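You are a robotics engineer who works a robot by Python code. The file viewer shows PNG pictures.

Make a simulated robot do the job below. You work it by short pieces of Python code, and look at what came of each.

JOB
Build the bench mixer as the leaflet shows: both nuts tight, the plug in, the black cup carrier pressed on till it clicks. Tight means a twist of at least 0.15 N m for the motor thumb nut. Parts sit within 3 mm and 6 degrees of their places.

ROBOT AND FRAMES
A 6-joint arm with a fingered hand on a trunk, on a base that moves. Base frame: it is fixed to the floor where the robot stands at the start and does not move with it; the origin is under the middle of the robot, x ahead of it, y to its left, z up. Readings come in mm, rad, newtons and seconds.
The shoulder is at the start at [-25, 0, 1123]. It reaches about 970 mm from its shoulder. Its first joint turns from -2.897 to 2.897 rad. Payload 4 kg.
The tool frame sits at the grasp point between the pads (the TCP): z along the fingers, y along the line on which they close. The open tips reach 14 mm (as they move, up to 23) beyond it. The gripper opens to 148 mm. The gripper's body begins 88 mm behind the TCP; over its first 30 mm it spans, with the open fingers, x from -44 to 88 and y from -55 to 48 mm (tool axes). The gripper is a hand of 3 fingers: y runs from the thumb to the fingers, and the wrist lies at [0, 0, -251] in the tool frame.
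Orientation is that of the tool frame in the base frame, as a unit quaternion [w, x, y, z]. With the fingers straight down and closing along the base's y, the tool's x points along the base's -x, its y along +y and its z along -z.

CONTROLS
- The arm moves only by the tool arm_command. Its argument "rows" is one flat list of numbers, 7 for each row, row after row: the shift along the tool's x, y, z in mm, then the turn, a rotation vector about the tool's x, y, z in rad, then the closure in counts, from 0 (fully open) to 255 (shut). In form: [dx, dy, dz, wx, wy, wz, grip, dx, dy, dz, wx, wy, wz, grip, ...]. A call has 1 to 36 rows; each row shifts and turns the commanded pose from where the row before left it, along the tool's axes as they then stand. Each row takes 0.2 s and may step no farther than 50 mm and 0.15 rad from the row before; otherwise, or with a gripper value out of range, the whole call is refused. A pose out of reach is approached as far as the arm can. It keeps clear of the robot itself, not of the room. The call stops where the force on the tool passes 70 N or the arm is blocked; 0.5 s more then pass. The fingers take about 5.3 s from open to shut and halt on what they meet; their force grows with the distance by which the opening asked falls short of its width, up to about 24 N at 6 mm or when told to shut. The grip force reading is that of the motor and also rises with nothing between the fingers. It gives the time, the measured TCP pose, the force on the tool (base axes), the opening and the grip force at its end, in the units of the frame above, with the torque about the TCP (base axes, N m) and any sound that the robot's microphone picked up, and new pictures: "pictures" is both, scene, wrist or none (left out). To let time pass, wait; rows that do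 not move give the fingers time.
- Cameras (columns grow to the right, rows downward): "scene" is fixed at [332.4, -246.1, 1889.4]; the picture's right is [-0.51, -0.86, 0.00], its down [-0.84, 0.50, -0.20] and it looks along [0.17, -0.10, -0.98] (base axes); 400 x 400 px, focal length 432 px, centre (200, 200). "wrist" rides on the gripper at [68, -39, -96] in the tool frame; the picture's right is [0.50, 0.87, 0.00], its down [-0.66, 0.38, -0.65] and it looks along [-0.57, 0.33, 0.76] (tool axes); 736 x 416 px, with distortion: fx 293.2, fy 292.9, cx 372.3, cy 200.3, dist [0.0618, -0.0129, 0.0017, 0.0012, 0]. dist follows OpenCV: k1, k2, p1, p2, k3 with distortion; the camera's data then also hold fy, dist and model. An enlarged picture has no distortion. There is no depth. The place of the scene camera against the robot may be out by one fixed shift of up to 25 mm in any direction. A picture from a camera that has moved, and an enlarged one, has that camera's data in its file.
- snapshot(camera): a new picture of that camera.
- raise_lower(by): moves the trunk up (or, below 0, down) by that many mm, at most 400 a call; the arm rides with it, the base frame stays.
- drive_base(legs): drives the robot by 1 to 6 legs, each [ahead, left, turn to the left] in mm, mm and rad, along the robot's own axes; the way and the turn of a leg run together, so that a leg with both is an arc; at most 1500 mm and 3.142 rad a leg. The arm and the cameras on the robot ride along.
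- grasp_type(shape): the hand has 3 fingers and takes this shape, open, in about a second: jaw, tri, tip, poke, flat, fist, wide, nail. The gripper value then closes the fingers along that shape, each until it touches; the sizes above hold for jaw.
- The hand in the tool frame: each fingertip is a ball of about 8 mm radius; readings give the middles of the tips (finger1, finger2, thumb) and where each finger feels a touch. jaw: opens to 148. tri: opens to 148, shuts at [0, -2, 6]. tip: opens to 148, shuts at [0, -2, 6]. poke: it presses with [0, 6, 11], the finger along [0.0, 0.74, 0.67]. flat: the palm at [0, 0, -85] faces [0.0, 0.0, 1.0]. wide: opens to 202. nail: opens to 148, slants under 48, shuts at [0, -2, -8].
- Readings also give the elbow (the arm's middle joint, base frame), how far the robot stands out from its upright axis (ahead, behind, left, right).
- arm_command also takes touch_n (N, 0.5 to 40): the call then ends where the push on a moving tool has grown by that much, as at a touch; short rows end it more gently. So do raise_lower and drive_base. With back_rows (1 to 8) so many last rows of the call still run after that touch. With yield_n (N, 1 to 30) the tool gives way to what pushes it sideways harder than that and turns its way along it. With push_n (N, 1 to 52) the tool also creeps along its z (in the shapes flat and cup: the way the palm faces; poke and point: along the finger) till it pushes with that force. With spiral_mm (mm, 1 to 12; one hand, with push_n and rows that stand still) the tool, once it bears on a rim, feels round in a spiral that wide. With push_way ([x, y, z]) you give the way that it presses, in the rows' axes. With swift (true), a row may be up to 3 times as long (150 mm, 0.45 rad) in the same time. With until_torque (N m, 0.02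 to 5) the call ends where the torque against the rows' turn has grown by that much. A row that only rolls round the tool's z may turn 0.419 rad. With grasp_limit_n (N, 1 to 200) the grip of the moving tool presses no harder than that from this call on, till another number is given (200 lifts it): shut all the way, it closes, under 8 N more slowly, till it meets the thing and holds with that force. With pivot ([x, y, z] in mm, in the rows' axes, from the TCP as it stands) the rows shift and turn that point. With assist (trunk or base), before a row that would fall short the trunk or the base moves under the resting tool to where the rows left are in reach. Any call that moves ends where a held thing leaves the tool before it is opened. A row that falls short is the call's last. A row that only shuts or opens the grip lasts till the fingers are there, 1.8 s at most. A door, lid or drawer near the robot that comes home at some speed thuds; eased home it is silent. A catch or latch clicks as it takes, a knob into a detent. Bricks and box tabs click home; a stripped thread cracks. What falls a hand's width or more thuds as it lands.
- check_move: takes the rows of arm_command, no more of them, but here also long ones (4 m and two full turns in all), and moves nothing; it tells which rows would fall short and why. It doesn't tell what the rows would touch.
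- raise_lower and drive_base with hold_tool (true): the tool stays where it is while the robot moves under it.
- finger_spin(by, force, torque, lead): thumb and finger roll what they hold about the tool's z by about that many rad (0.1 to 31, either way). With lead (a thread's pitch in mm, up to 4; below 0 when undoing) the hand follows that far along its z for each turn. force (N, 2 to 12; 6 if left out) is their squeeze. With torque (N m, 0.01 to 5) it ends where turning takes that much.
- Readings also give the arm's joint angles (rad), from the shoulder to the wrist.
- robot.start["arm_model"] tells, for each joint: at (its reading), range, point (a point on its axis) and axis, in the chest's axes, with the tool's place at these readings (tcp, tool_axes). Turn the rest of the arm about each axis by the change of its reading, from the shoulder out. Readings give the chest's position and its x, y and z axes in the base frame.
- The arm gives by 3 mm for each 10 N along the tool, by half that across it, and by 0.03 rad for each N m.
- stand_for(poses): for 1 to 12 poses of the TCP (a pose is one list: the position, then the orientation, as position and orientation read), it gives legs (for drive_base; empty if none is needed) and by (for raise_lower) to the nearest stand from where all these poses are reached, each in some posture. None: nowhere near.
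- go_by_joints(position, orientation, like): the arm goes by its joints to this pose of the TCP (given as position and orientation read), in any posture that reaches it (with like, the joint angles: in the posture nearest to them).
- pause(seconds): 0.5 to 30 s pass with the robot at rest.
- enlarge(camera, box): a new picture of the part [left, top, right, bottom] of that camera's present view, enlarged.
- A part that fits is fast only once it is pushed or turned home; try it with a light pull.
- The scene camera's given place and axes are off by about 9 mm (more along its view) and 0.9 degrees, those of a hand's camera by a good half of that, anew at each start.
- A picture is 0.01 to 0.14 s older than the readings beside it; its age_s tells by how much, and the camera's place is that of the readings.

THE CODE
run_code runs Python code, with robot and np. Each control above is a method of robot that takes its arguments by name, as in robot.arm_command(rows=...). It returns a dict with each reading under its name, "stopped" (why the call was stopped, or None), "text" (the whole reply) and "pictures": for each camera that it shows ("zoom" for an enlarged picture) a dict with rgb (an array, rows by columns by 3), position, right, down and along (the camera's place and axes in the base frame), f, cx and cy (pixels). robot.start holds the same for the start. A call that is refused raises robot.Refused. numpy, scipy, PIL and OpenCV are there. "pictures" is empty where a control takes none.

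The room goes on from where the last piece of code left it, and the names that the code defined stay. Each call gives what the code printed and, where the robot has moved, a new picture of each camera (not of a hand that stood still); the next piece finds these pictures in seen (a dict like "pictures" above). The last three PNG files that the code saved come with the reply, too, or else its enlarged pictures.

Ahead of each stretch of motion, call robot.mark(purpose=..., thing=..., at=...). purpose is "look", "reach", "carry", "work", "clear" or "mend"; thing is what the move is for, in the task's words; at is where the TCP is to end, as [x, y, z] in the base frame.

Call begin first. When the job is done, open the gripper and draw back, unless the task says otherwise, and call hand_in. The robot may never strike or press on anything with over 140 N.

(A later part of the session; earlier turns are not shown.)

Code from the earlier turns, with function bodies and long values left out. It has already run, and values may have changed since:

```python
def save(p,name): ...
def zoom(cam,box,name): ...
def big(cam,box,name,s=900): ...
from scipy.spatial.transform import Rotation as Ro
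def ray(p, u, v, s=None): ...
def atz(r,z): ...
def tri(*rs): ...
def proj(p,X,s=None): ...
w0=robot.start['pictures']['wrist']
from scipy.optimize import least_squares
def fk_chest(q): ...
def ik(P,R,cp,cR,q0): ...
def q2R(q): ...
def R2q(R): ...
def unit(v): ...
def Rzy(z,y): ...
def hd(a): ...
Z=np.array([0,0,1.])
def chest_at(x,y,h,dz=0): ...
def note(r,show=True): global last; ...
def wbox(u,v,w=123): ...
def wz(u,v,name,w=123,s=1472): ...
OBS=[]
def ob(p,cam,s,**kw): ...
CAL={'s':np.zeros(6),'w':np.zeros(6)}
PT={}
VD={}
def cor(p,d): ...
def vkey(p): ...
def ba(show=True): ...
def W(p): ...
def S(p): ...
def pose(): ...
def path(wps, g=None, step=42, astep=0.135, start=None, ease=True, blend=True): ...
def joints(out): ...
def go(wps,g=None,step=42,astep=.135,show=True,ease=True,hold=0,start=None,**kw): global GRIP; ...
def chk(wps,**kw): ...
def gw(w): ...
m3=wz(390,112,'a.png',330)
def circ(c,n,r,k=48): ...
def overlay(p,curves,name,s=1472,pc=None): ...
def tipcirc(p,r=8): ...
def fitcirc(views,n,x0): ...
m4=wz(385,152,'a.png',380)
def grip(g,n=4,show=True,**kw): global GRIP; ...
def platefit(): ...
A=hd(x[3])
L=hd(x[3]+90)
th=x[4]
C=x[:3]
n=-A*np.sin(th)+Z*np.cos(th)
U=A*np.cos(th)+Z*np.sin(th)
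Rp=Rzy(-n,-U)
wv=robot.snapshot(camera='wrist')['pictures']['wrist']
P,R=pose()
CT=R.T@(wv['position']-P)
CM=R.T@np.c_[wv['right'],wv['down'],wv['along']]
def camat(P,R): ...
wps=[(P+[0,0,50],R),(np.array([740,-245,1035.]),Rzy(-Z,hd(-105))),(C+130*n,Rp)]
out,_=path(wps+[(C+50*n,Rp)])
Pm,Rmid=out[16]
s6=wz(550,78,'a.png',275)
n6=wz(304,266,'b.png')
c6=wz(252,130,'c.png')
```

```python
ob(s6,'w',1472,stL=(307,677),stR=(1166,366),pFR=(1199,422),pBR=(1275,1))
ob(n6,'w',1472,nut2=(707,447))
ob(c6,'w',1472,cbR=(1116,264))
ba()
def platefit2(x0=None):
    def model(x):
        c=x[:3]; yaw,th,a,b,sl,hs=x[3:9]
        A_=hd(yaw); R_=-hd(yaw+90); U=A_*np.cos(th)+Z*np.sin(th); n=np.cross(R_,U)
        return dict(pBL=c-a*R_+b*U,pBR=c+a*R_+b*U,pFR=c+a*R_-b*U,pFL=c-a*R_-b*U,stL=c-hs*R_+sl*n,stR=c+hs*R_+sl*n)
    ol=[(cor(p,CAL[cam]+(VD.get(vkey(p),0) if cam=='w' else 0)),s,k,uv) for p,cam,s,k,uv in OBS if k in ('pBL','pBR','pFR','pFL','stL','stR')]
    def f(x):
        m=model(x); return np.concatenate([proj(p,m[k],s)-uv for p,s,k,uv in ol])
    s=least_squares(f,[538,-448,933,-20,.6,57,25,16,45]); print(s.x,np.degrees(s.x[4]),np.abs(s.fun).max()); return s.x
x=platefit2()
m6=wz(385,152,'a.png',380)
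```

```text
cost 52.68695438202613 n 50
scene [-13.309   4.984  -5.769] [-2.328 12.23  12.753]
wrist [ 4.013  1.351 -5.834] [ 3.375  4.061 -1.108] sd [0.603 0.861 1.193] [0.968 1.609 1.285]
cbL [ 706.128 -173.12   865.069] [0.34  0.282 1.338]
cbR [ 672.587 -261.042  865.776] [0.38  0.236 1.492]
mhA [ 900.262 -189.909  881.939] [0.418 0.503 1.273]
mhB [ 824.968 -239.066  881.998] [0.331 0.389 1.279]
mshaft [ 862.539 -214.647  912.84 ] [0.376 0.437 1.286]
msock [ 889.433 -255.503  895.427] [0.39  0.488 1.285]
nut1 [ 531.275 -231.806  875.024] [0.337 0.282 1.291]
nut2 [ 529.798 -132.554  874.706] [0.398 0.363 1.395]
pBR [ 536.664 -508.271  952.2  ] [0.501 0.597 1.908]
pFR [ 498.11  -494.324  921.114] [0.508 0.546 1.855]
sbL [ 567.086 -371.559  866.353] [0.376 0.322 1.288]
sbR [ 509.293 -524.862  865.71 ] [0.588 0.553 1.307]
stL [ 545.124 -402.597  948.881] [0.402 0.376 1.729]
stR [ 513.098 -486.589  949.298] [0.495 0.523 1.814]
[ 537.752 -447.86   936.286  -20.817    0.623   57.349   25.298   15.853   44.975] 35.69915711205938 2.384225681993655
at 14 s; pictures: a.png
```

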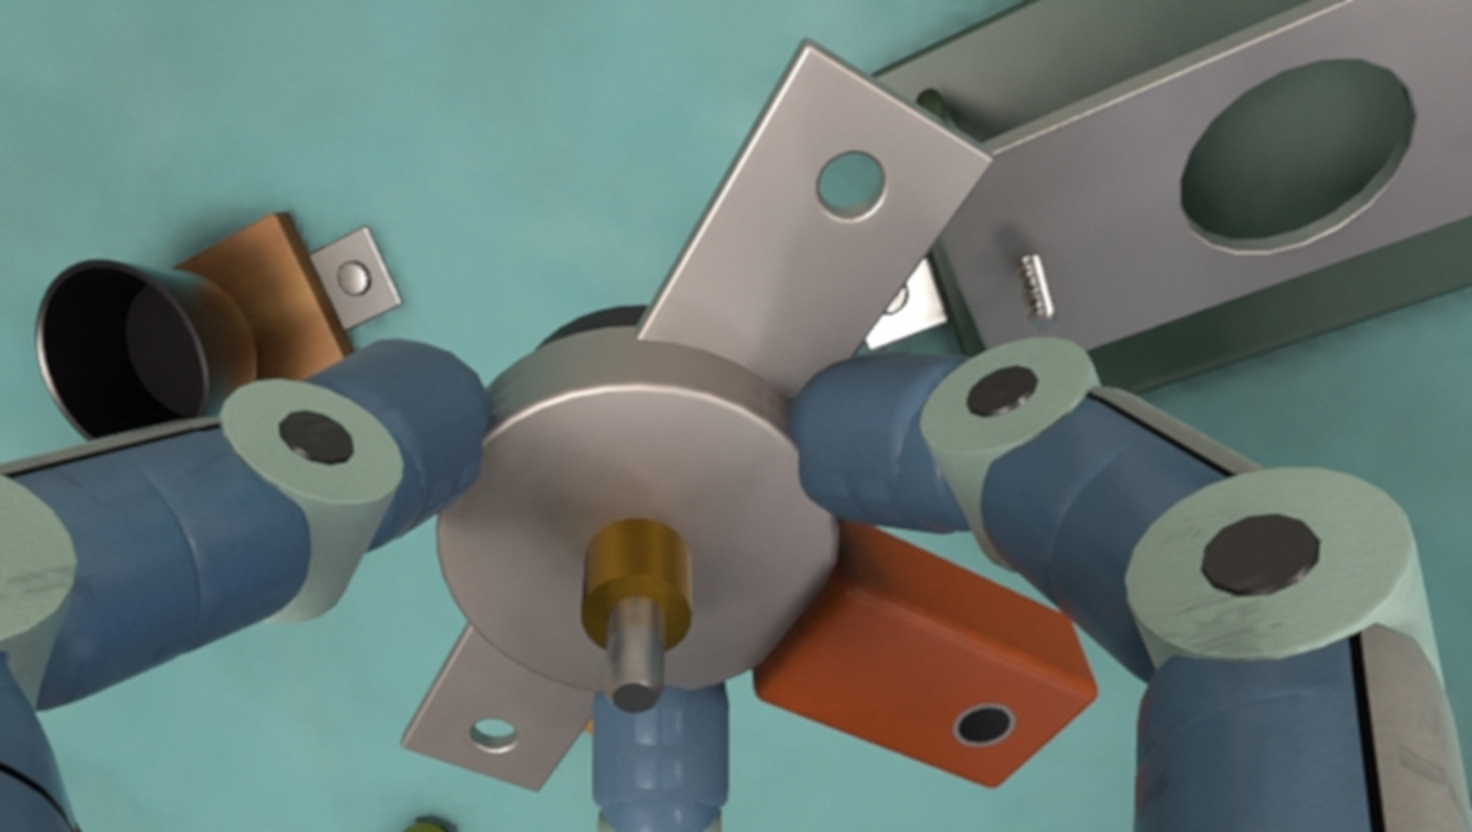

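```python
def setplate(x):
    global A,L,th,C,n,U,Rp
    A=hd(x[3]); L=hd(x[3]+90); th=x[4]; C=x[:3].copy(); n=-A*np.sin(th)+Z*np.cos(th); U=A*np.cos(th)+Z*np.sin(th); Rp=Rzy(-n,-U)
setplate(x)
MM=dict(mhA=np.array([44.97,0,0]),mhB=np.array([-44.97,0,0]),mshaft=np.array([0,0,-30.9]),msock=np.array([0,49,-13.45]))
def pnp(p,uvs,model,P0,R0,s=1472):
    pc=W(p)
    def f(x):
        Rr=R0@Ro.from_rotvec(x[3:]).as_matrix()
        return np.concatenate([proj(pc,x[:3]+Rr@model[k],s)-uv for k,uv in uvs.items()])
    r=least_squares(f,np.r_[P0,0,0,0]); print('pnp res',np.abs(r.fun).max())
    return r.x[:3],R0@Ro.from_rotvec(r.x[3:]).as_matrix()
P,R=pose()
Pm,Rmm=pnp(m6,dict(mhA=(852,186),mhB=(493.5,734),mshaft=(634,697),msock=(985,725)),MM,P,R)
hp=R.T@(Pm-P); hR=R.T@Rmm; print(hp,Ro.from_matrix(hR).as_rotvec())
def tool_for(Po,Ro_): 
    Rt=Ro_@hR.T; return Po-Rt@hp,Rt
Pt,Rt=tool_for(C+36*n,Rp)
Pv,Rv=tool_for(C+80*n,Rp)
go([(Pv,Rv),(Pt,Rt)],step=30);
m7=wz(385,135,'a.png',420)
```

```text
pnp res 0.32881029123325334
[-0.217 -1.731 10.413] [ 0.016  0.002 -0.02 ]
time_s: 16.1
position: [512.8, -436.7, 974.0]
orientation: [0.173, -0.537, 0.789, -0.243]
wrist_force: [-0.2, -0.1, -0.8]
torque: [0.01, 0.02, 0.02]
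gripper_width: 41.2
grasp_force: 23.8
shape: jaw
fingertips: [[22.3, 12.3, 6.2], [-23.9, 13.6, 4.5], [-0.6, -28.6, 4.5]]
touch: [[17.4, 11.5, 7.2], [-20.8, 11.3, 6.7], [-1.1, -24.3, 6.9]]
joint angles: [0.764, 0.22, 0.0, 2.334, 1.571, 0.483, 0.988]
elbow: [312.3, -198.3, 1466.7]
joints allow a turn about the tool's z of: [1.92, -4.014]
trunk travel left (down, up): [-273.0, 44.0]
robot x, y, heading: [238.1, -87.1, -0.346]
stands out: [411.0, 279.0, 361.0, 333.0]
chest position: [188.1, -68.3, 1127.8]
chest axes: [[0.9328, -0.3343, -0.1343], [0.3374, 0.9414, 0.0], [0.1264, -0.0453, 0.9909]]
at 16 s; pictures: scene, wrist, a.png
```

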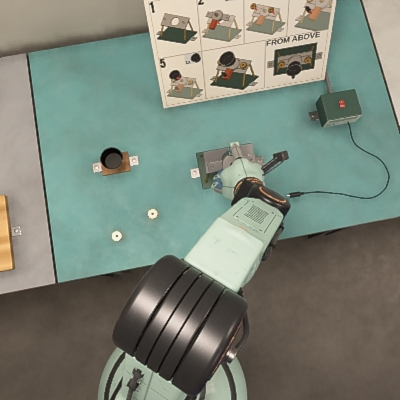

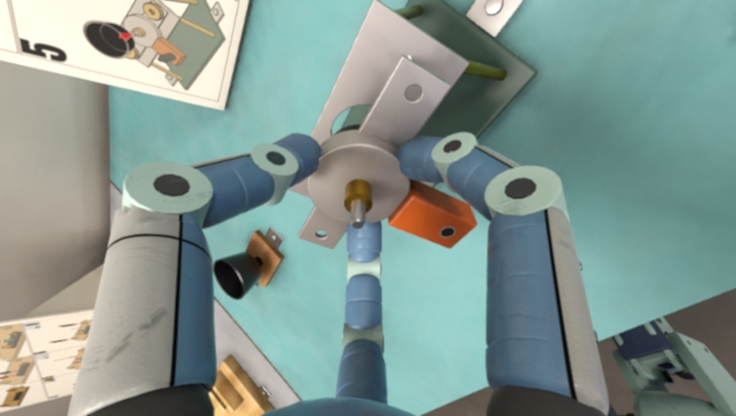

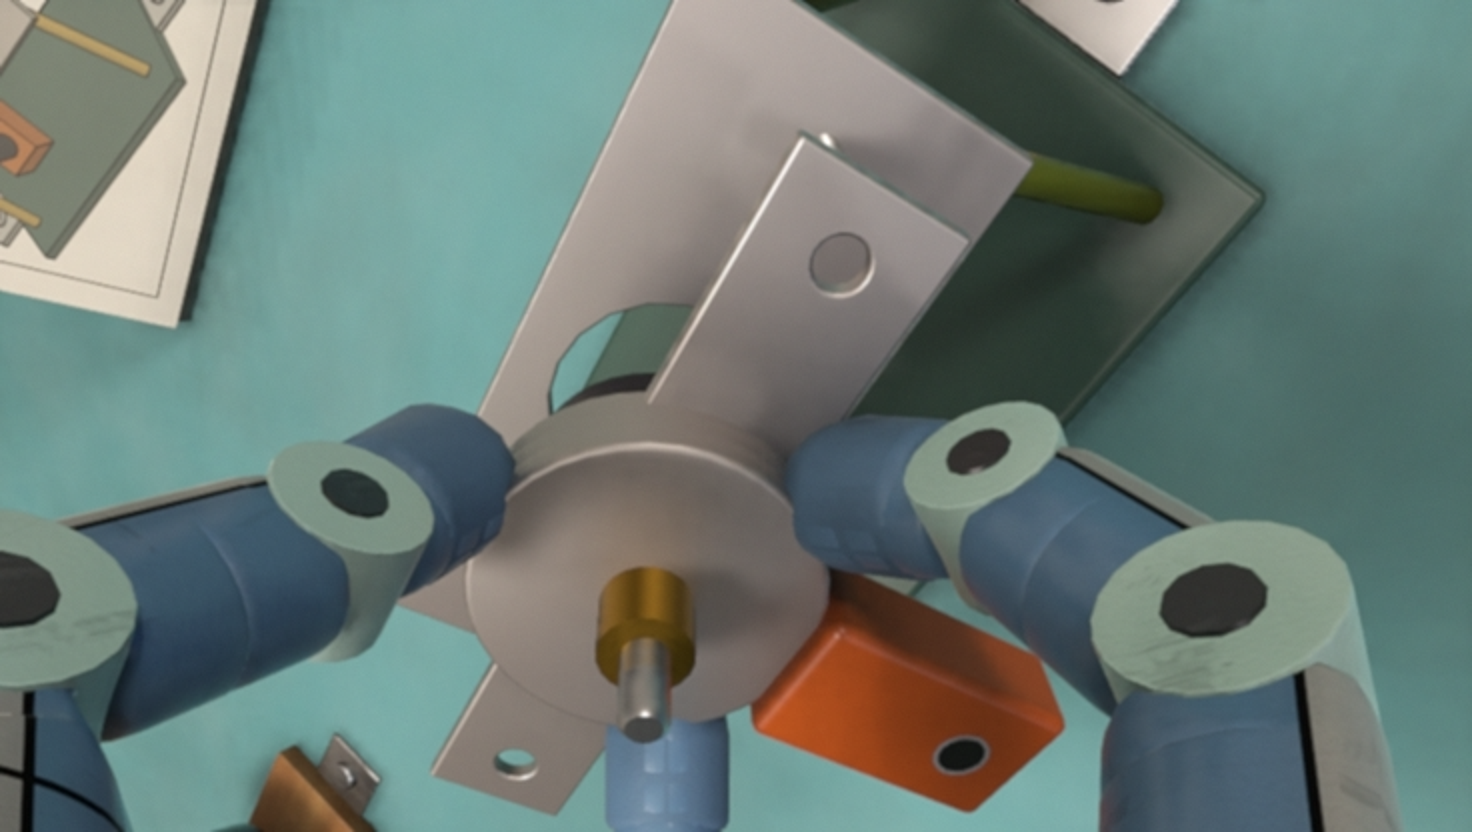

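```python
s7=wz(435,48,'a.png',170); c7=wz(280,215,'b.png',140)
mod=dict(pBL=C+57.35*L+25.3*U,pBR=C-57.35*L+25.3*U,pFR=C-57.35*L-25.3*U,sbR=PT['sbR'],cbR=PT['cbR'])
for p in (s7,c7): print({k:proj(W(p),X,1472).round() for k,X in mod.items()})
```

```text
{'pBL': array([-552., 1636.]), 'pBR': array([232.,   1.]), 'pFR': array([1043.,  547.]), 'sbR': array([1245.,   51.]), 'cbR': array([-677., 2072.])}
{'pBL': array([803., 145.]), 'pBR': array([ 1737., -1803.]), 'pFR': array([ 2704., -1153.]), 'sbR': array([ 2945., -1744.]), 'cbR': array([654., 664.])}
at 16 s; pictures: a.png, b.png
```

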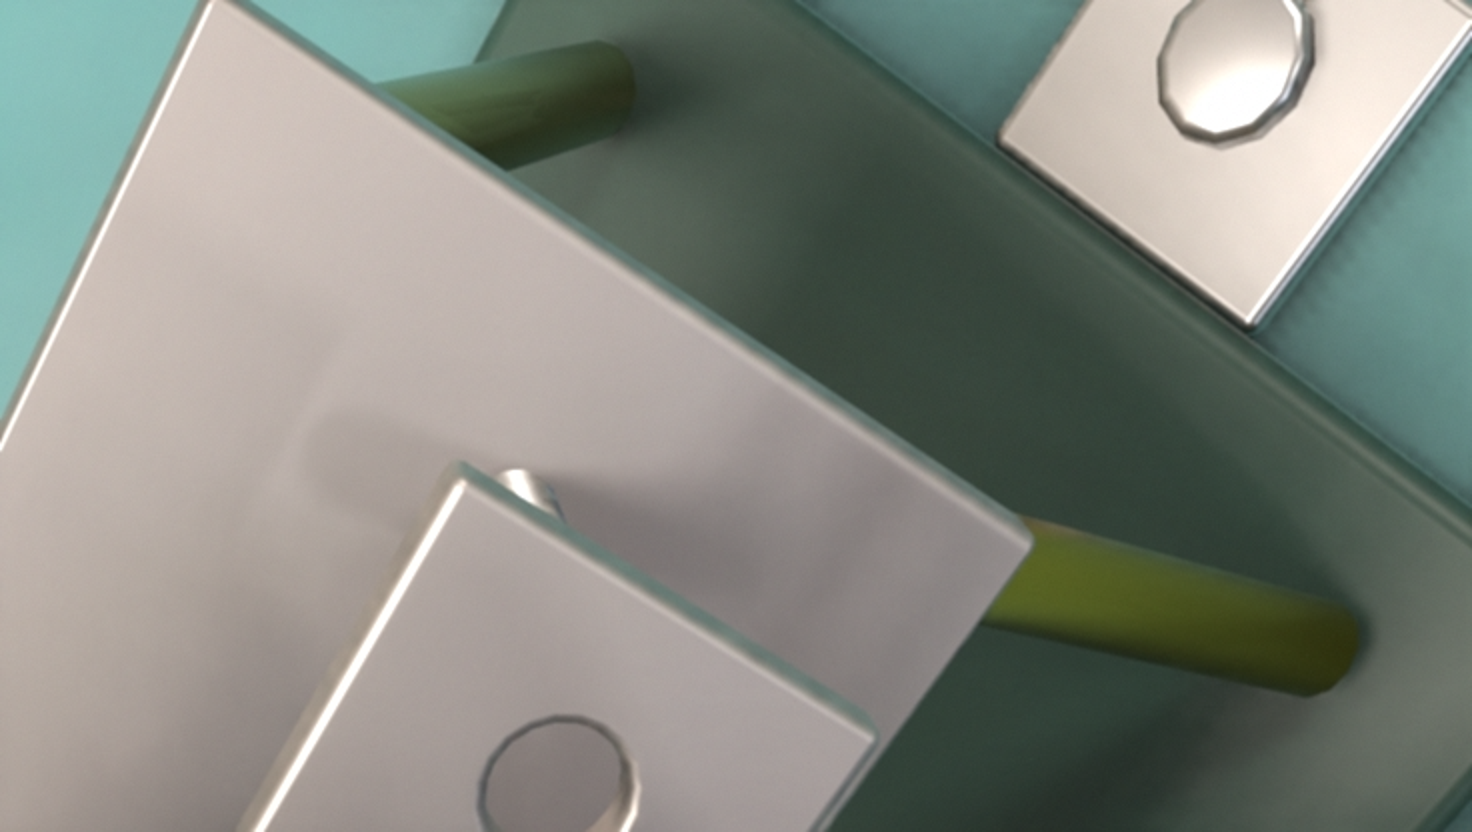

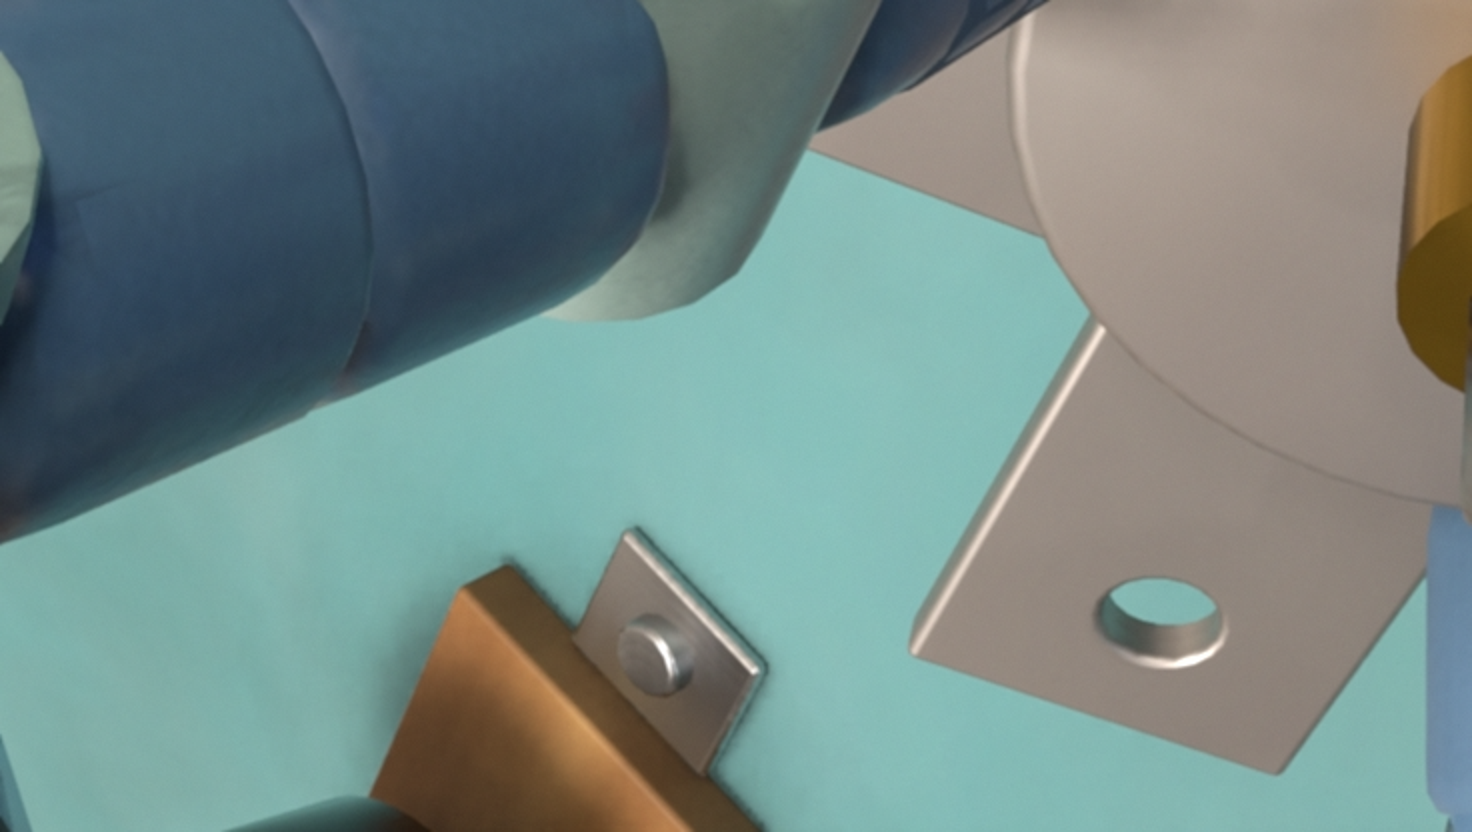

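```python
ob(s7,'w',1472,pFR=(1033,544),pBR=(219,-8),sbR=(1228,62))
ob(c7,'w',1472,pBL=(803,147),cbR=(645,662))
ba(); x=platefit2(); setplate(x)
def Wv(p): return cor(p,CAL['w']+VD.get(vkey(p),0))
print(VD[vkey(s7)])
P,R=pose()
Pm,Rmm=pnp(m7,dict(mhA=(842.5,265),mhB=(516,763),mshaft=(643,728),msock=(961,755)),MM,P,R)
hp=R.T@(Pm-P); hR=R.T@Rmm; print(hp,Ro.from_matrix(hR).as_rotvec())
print('motor in plate frame',Rp.T@(Pm-C),Ro.from_matrix(Rp.T@Rmm).as_rotvec())
overlay(s7,[circ(C-45*L,n,2.5),circ(C-45*L+16*n,n,2.5),[C+57.35*L+25.3*U,C-57.35*L+25.3*U,C-57.35*L-25.3*U,C+57.35*L-25.3*U]],'a.png')
```

```text
cost 79.226941532554 n 59
scene [-9.027  4.351 -5.987] [-2.752  8.204 11.63 ]
wrist [ 3.513  1.863 -6.831] [ 3.61   5.631 -1.693] sd [0.548 0.631 0.814] [0.891 1.441 1.136]
cbL [ 705.947 -172.885  866.132] [0.304 0.253 0.94 ]
cbR [ 672.647 -260.949  866.589] [0.286 0.214 0.92 ]
mhA [ 900.056 -189.407  883.2  ] [0.395 0.422 0.889]
mhB [ 824.855 -238.678  883.106] [0.316 0.326 0.866]
mshaft [ 862.369 -214.228  913.971] [0.356 0.37  0.872]
msock [ 889.306 -255.022  896.586] [0.378 0.408 0.875]
nut1 [ 531.133 -231.808  875.859] [0.301 0.261 0.844]
nut2 [ 529.578 -132.641  875.537] [0.343 0.336 0.946]
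pBL [ 576.818 -401.466  951.92 ] [0.399 0.309 0.958]
pBR [ 536.787 -508.966  952.335] [0.456 0.424 1.005]
pFR [ 498.267 -494.31   922.767] [0.424 0.427 1.053]
sbL [ 567.11  -371.479  867.223] [0.345 0.292 0.854]
sbR [ 509.719 -524.303  866.691] [0.467 0.462 0.877]
stL [ 545.134 -402.706  949.736] [0.365 0.317 1.207]
stR [ 513.153 -486.837  950.202] [0.446 0.459 1.194]
  res s pBL (np.float64(332.4), np.float64(-246.1), np.float64(1889.4)) [-0.182  2.764]
[ 537.629 -447.969  937.383  -20.512    0.619   57.34    25.301   15.675   44.988] 35.4543895715052 4.767830872839795
[ 0.1   -0.     0.094  0.     0.001 -0.   ]
pnp res 0.360192367932882
[-0.215 -2.215  9.22 ] [ 0.016 -0.002 -0.017]
motor in plate frame [ -2.047  -1.179 -36.359] [ 0.003 -0.004  0.002]
at 16 s; pictures: a.png
```

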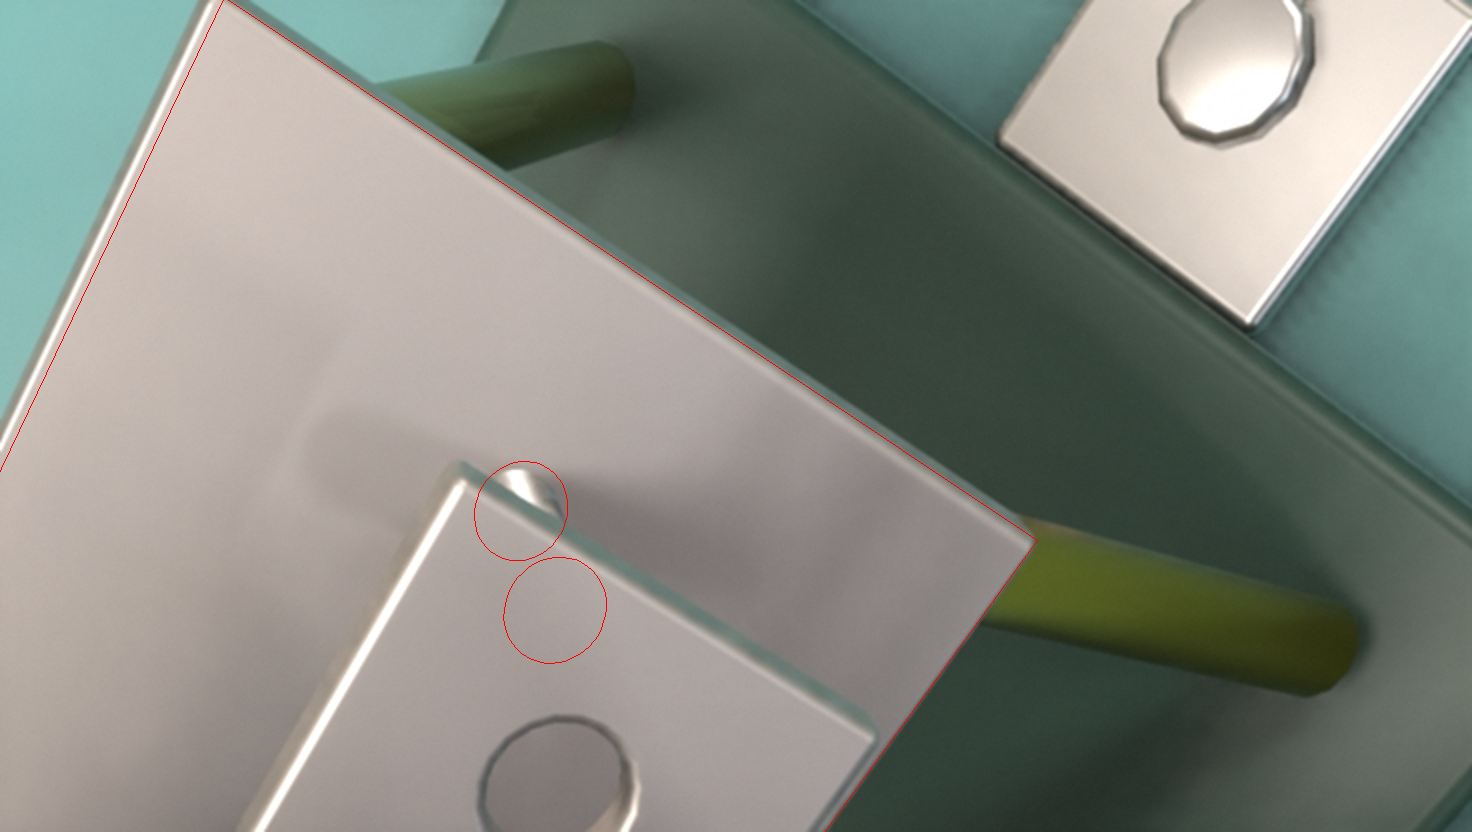

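```python
Cc=C+0.2*U+0.2*L
go([tool_for(Cc+28*n,Rp),tool_for(Cc+20.5*n,Rp)],step=6,touch_n=4);
m8=wz(385,135,'a.png',420)
P,R=pose(); Pm=P+R@hp; Rmm=R@hR
print('motor in plate frame',Rp.T@(Pm-C),Ro.from_matrix(Rp.T@Rmm).as_rotvec())
s8=wz(420,70,'b.png',220)
overlay(s8,[circ(C-45*L,n,2.5),circ(C-45*L+16*n,n,2.5),[C+57.35*L+25.3*U,C-57.35*L+25.3*U,C-57.35*L-25.3*U,C+57.35*L-25.3*U]],'b.png')
```

```text
time_s: 17.4
position: [519.9, -440.8, 959.5]
orientation: [0.173, -0.537, 0.789, -0.243]
wrist_force: [0.6, 0.1, -0.1]
torque: [0.03, 0.01, 0.04]
gripper_width: 40.9
grasp_force: 23.1
shape: jaw
fingertips: [[22.3, 12.3, 6.2], [-23.9, 13.6, 4.5], [-0.6, -28.6, 4.5]]
touch: [[18.1, 11.0, 6.5], [-19.6, 11.1, 7.6], [-0.4, -23.9, 6.2]]
joint angles: [0.749, 0.269, 0.0, 2.316, 1.644, 0.476, 0.918]
elbow: [320.9, -214.4, 1455.1]
joints allow a turn about the tool's z of: [2.094, -3.84]
trunk travel left (down, up): [-273.0, 44.0]
robot x, y, heading: [238.1, -87.1, -0.346]
stands out: [420.0, 279.0, 361.0, 335.0]
chest position: [188.2, -68.3, 1127.9]
chest axes: [[0.9328, -0.3343, -0.1344], [0.3374, 0.9414, 0.0], [0.1265, -0.0454, 0.9909]]
motor in plate frame [ -0.695   0.644 -19.857] [ 0.003 -0.004  0.002]
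at 17 s; pictures: scene, wrist, a.png, b.png
```

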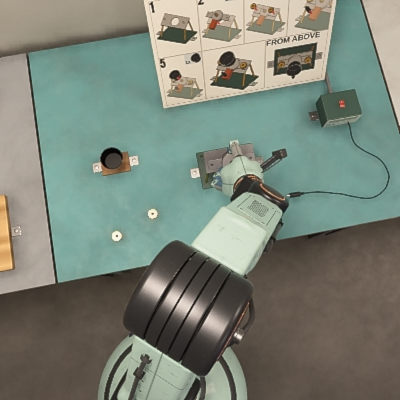

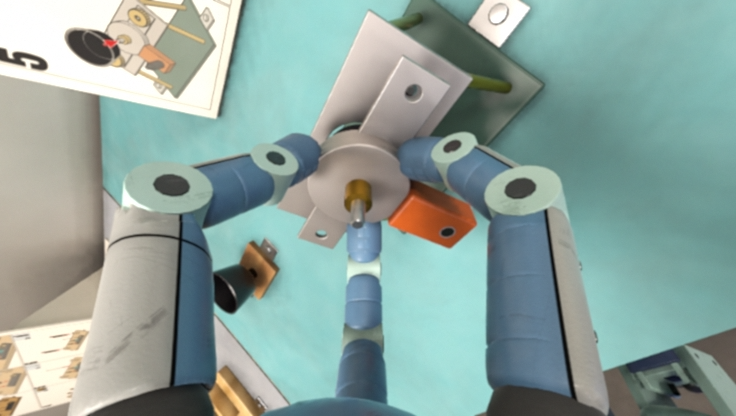

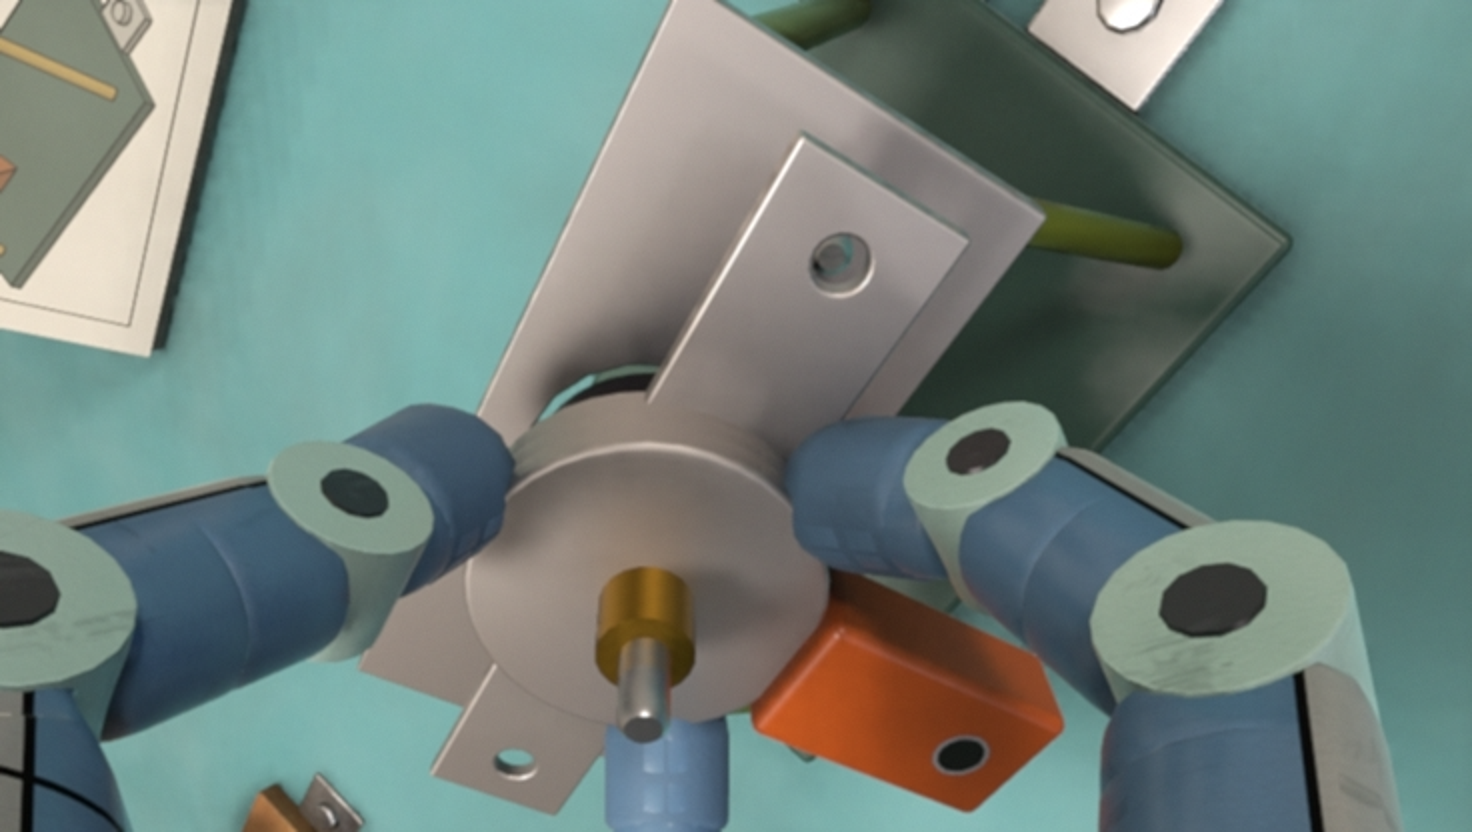

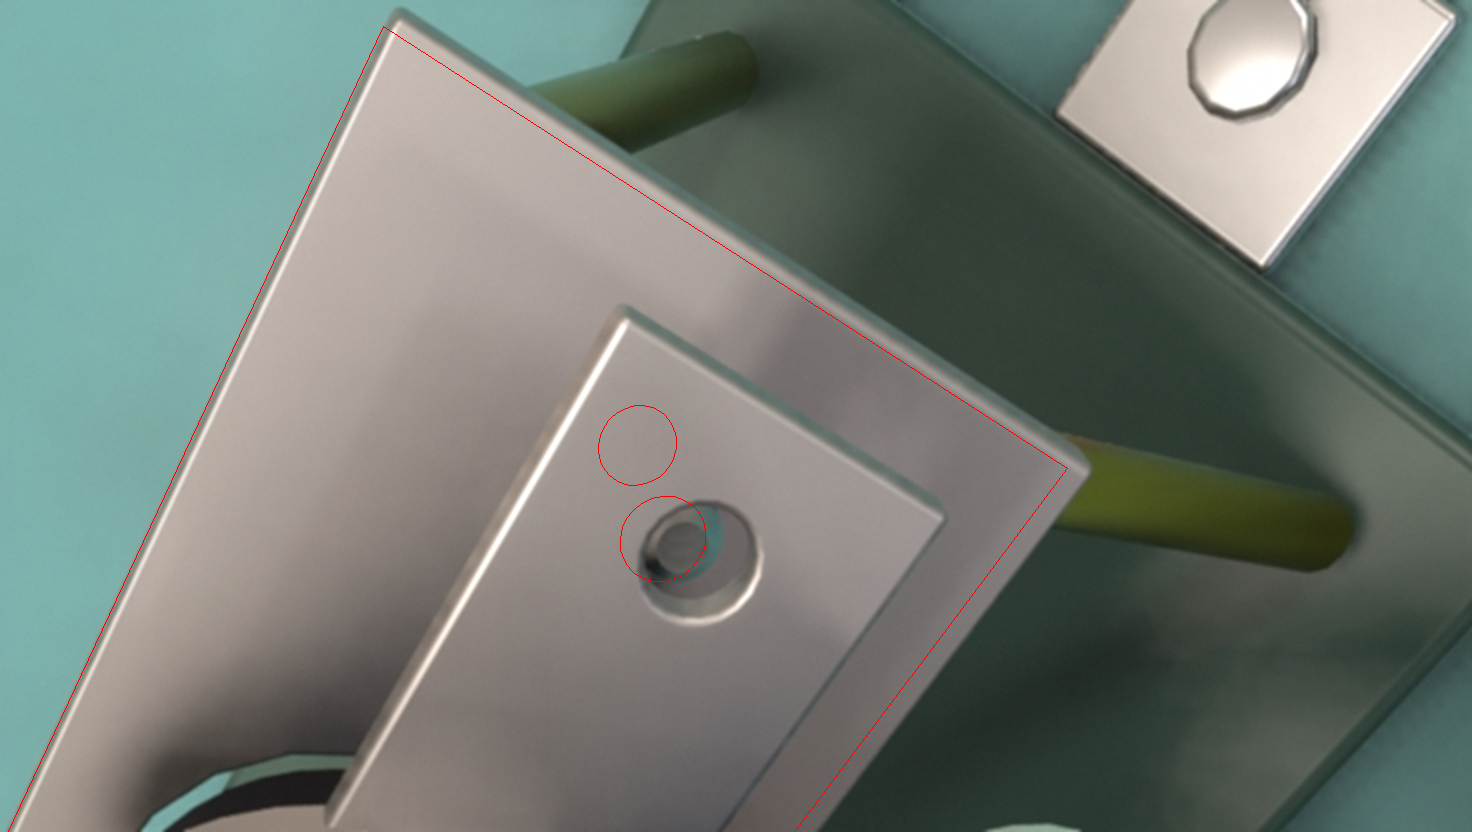

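```python
PM=dict(pBL=np.array([-57.4,-25.5,0]),pBR=np.array([57.4,-25.5,0]),pFR=np.array([57.4,25.5,0]),pFL=np.array([-57.4,25.5,0]),stR=np.array([45,0,-15.8]),stL=np.array([-45,0,-15.8]))
PM['sbR']=Rp.T@(PT['sbR']-C); PM['cbR']=Rp.T@(PT['cbR']-C); PM['sbL']=Rp.T@(PT['sbL']-C)
def pnpm(views,model,P0,R0,rot_sd=None):
    vs=[(W(p),uvs) for p,uvs in views]
    def f(x):
        Rr=R0@Ro.from_rotvec(x[3:]).as_matrix()
        r=np.concatenate([proj(pc,x[:3]+Rr@model[k],1472)-uv for pc,uvs in vs for k,uv in uvs.items()])
        return r if rot_sd is None else np.r_[r,2*x[3:]/rot_sd]
    r=least_squares(f,np.r_[P0,0,0,0]); print('pnp res',r.fun.round(1))
    return r.x[:3],R0@Ro.from_rotvec(r.x[3:]).as_matrix()
C8,R8=pnpm([(s8,dict(pBR=(399,14),pFR=(1089,471),stR=(682,548),sbR=(1248,48))),(m8,dict(pBL=(360,668),cbR=(326,818)))],PM,C,Rp,.003)
print(C8-C,Ro.from_matrix(Rp.T@R8).as_rotvec())
print('motor in plate frame',R8.T@(Pm-C8),Ro.from_matrix(R8.T@Rmm).as_rotvec())
```

```text
pnp res [-1.7  5.3  4.2 -0.  -0.7 -6.7 -0.6  0.9 -1.8  2.7 -2.1 -1.8  0.   3.8  0.1]
[-1.447 -0.389  0.721] [0.    0.006 0.   ]
motor in plate frame [ -1.462   0.07  -18.572] [ 0.003 -0.01   0.002]
at 17 s; pictures: none, as the robot has not moved
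```

```python
print(s8['position'],m8['position'],P+R@CT)
r=robot.snapshot(camera='wrist'); print(r['text']); print(r.keys()); print(r['pictures']['wrist']['position'])
for p in (s7,m7,s6,m4,m3): print(p['position']-(p['tcp']+p['R']@CT))
```

```text
[ 472.1 -499.6 1060.7] [ 472.1 -499.6 1060.7] [ 473.986 -497.435 1059.816]
taken
dict_keys(['stopped', 'text', 'taken', 'pictures'])
[ 472.1 -499.6 1060.7]
[-0.286 -0.865  0.284]
[-0.286 -0.865  0.284]
[ 0.715 -0.43   0.22 ]
[0.  0.  0.1]
[-0.274  0.164  0.804]
at 17 s; pictures: none, as the robot has not moved
```

```python
P0_=np.array(robot.start['position']); R0_=q2R(robot.start['orientation'])
print(CT, R0_.T@(w0['position']-P0_)); print(CM, R0_.T@np.c_[w0['right'],w0['down'],w0['along']])
import time
def pose_of(p):
    M=np.c_[p['right'],p['down'],p['along']]@CM.T; u_,_,v_=np.linalg.svd(M); R=u_@v_
    return np.array(p['position'])-R@CT,R
def pose():
    return pose_of(robot.snapshot(camera='wrist')['pictures']['wrist'])
P,R=pose(); print(P,last['position'],Ro.from_matrix(R.T@q2R(last['orientation'])).as_rotvec())
Pm,Rmm=pnp(m8,dict(mhA=(842.5,265),mhB=(516,763),mshaft=(643,728),msock=(961,755)),MM,P,R)
hp=R.T@(Pm-P); hR=R.T@Rmm; print(hp,Ro.from_matrix(hR).as_rotvec())
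print('motor in plate frame',R8.T@(Pm-C8),Ro.from_matrix(R8.T@Rmm).as_rotvec())
print('motor in plate frame',Rp.T@(Pm-C),Ro.from_matrix(Rp.T@Rmm).as_rotvec())
```

```text
[ 68.237 -39.34  -95.786] [ 67.279 -39.466 -97.4  ]
[[ 0.501 -0.655 -0.566]
 [ 0.865  0.38   0.327]
 [ 0.001 -0.654  0.757]] [[ 0.497 -0.656 -0.567]
 [ 0.867  0.376  0.325]
 [ 0.    -0.654  0.757]]
[ 518.248 -442.771  960.602] [519.9, -440.8, 959.5] [-0.001  0.002 -0.002]
pnp res 0.3601923712686812
[-0.661 -1.753  9.647] [ 0.015  0.001 -0.019]
motor in plate frame [  0.5     0.578 -19.537] [ 0.003 -0.008  0.002]
motor in plate frame [  1.261   1.152 -20.834] [ 0.003 -0.002  0.002]
at 17 s; pictures: none, as the robot has not moved
```

```python
go([tool_for(C8+17.5*n,Rp),tool_for(C8+0.5*n,Rp)],step=2.5,touch_n=6,ease=False);
m9=wz(385,135,'a.png',420)
P,R=pose(); Pm=P+R@hp; Rmm=R@hR
print('motor in plate frame',Rp.T@(Pm-C),Ro.from_matrix(Rp.T@Rmm).as_rotvec())
s9=wz(420,70,'b.png',220)
```

```text
time_s: 20.0
position: [528.4, -445.1, 945.4]
orientation: [0.173, -0.537, 0.789, -0.243]
wrist_force: [-1.1, 0.3, -0.5]
torque: [-0.03, 0.04, 0.02]
gripper_width: 41.1
grasp_force: 23.9
shape: jaw
fingertips: [[21.9, 13.3, 5.1], [-23.9, 13.6, 4.5], [-0.3, -29.1, 6.2]]
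touch: [[18.1, 9.6, 7.2], [-21.4, 10.2, 7.0], [-0.9, -25.0, 5.8]]
joint angles: [0.726, 0.316, 0.0, 2.297, 1.721, 0.468, 0.853]
elbow: [332.7, -225.9, 1448.6]
joints allow a turn about the tool's z of: [2.094, -3.84]
trunk travel left (down, up): [-273.0, 44.0]
robot x, y, heading: [238.1, -87.1, -0.346]
stands out: [429.0, 279.0, 361.0, 335.0]
chest position: [188.1, -68.2, 1127.8]
chest axes: [[0.9329, -0.3343, -0.1343], [0.3374, 0.9414, 0.0], [0.1264, -0.0453, 0.9909]]
stopped in row 8: the force on the tool changed by as much as was asked; the commanded pose now lies on the row's line, as far along as the tool got
motor in plate frame [ 0.347  0.9   -3.315] [ 0.003 -0.001  0.001]
at 20 s; pictures: scene, wrist, a.png, b.png
```

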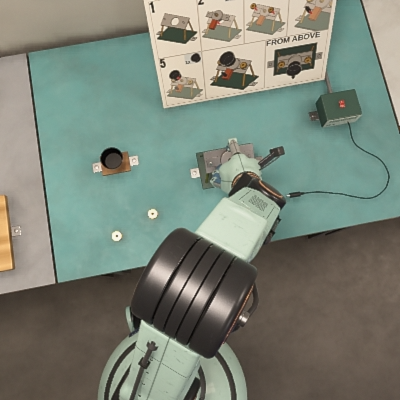

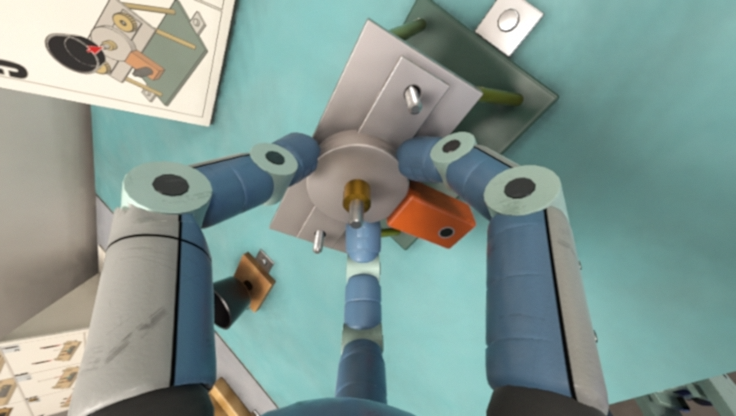

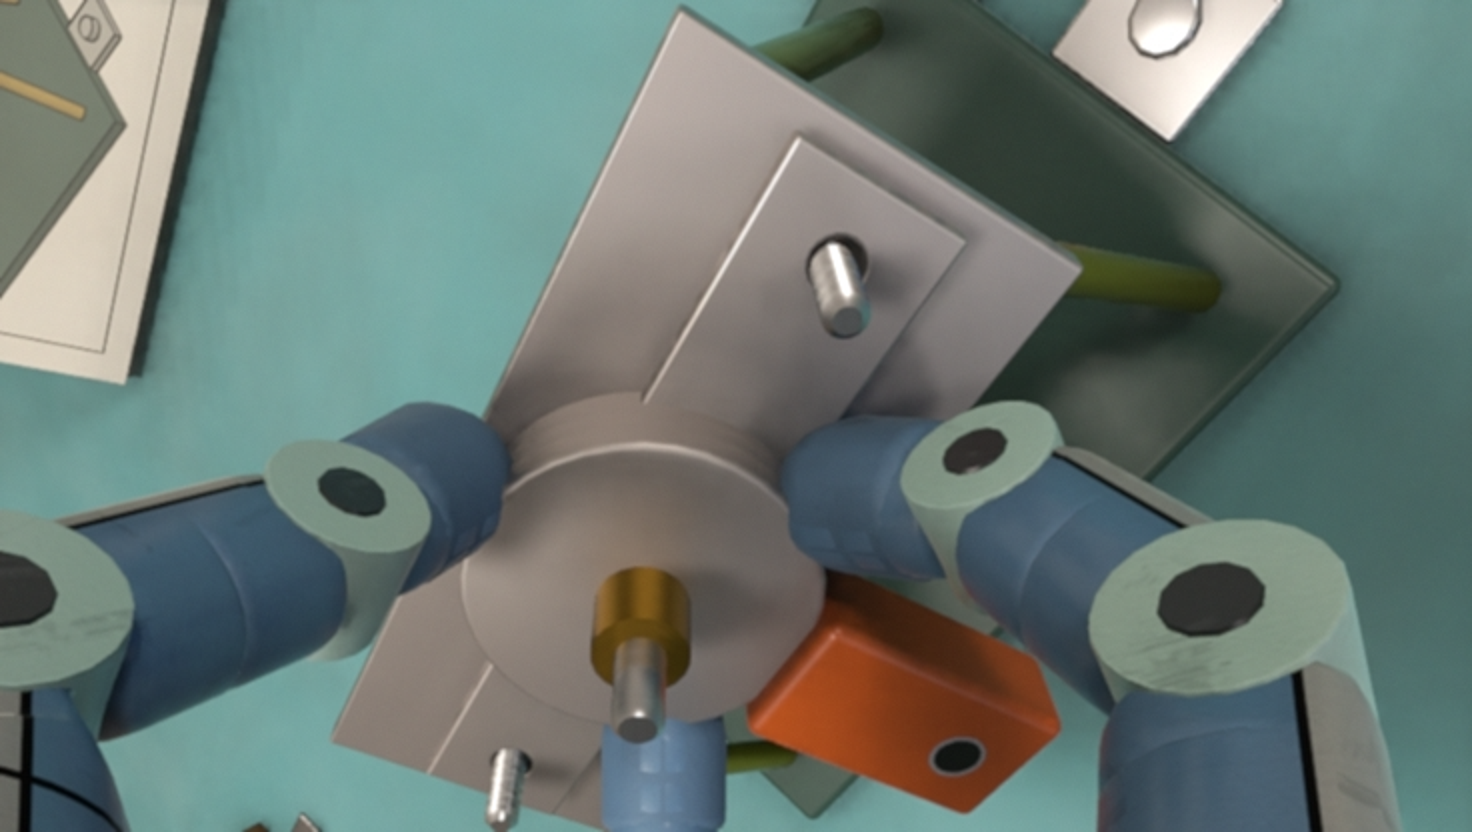

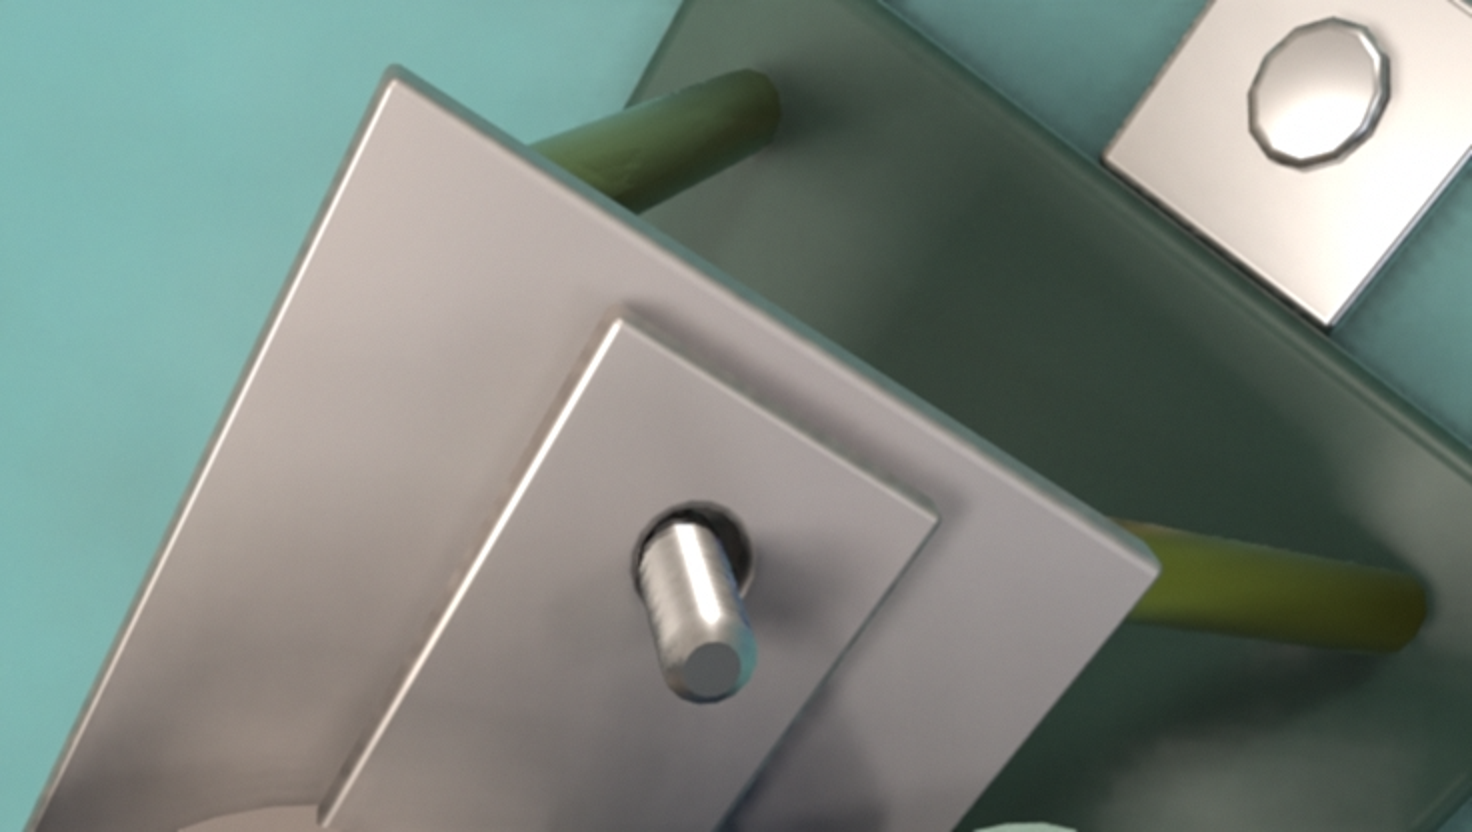

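```python
l9=wz(305,232,'a.png',140)
robot.mark(purpose='clear',thing='motor',at=[float(v) for v in C+62*n])
P,R=pose()
g=gw(60)
rows=[0,0,0,0,0,0,g]+[0,0,-8,0,0,0,g]+[0,0,-20,0,0,0,g]*2
GRIP=g
note(robot.arm_command(rows=rows))
m10=wz(385,115,'b.png',400)
```

```text
time_s: 21.9
position: [504.1, -437.1, 984.3]
orientation: [0.172, -0.538, 0.79, -0.241]
wrist_force: [0.4, -0.1, -0.3]
torque: [0.02, -0.02, -0.02]
gripper_width: 60.9
grasp_force: 0.1
shape: jaw
fingertips: [[34.2, 18.9, 5.8], [-33.5, 19.3, 6.7], [0.0, -38.2, 5.9]]
joint angles: [0.784, 0.188, 0.0, 2.337, 1.491, 0.492, 1.059]
elbow: [304.5, -189.6, 1471.7]
joints allow a turn about the tool's z of: [1.92, -4.014]
trunk travel left (down, up): [-273.0, 44.0]
robot x, y, heading: [238.1, -87.1, -0.346]
stands out: [412.0, 279.0, 361.0, 335.0]
chest position: [188.3, -68.5, 1127.9]
chest axes: [[0.9328, -0.3343, -0.1345], [0.3374, 0.9414, 0.0001], [0.1266, -0.0455, 0.9909]]
at 22 s; pictures: scene, wrist, a.png, b.png
```

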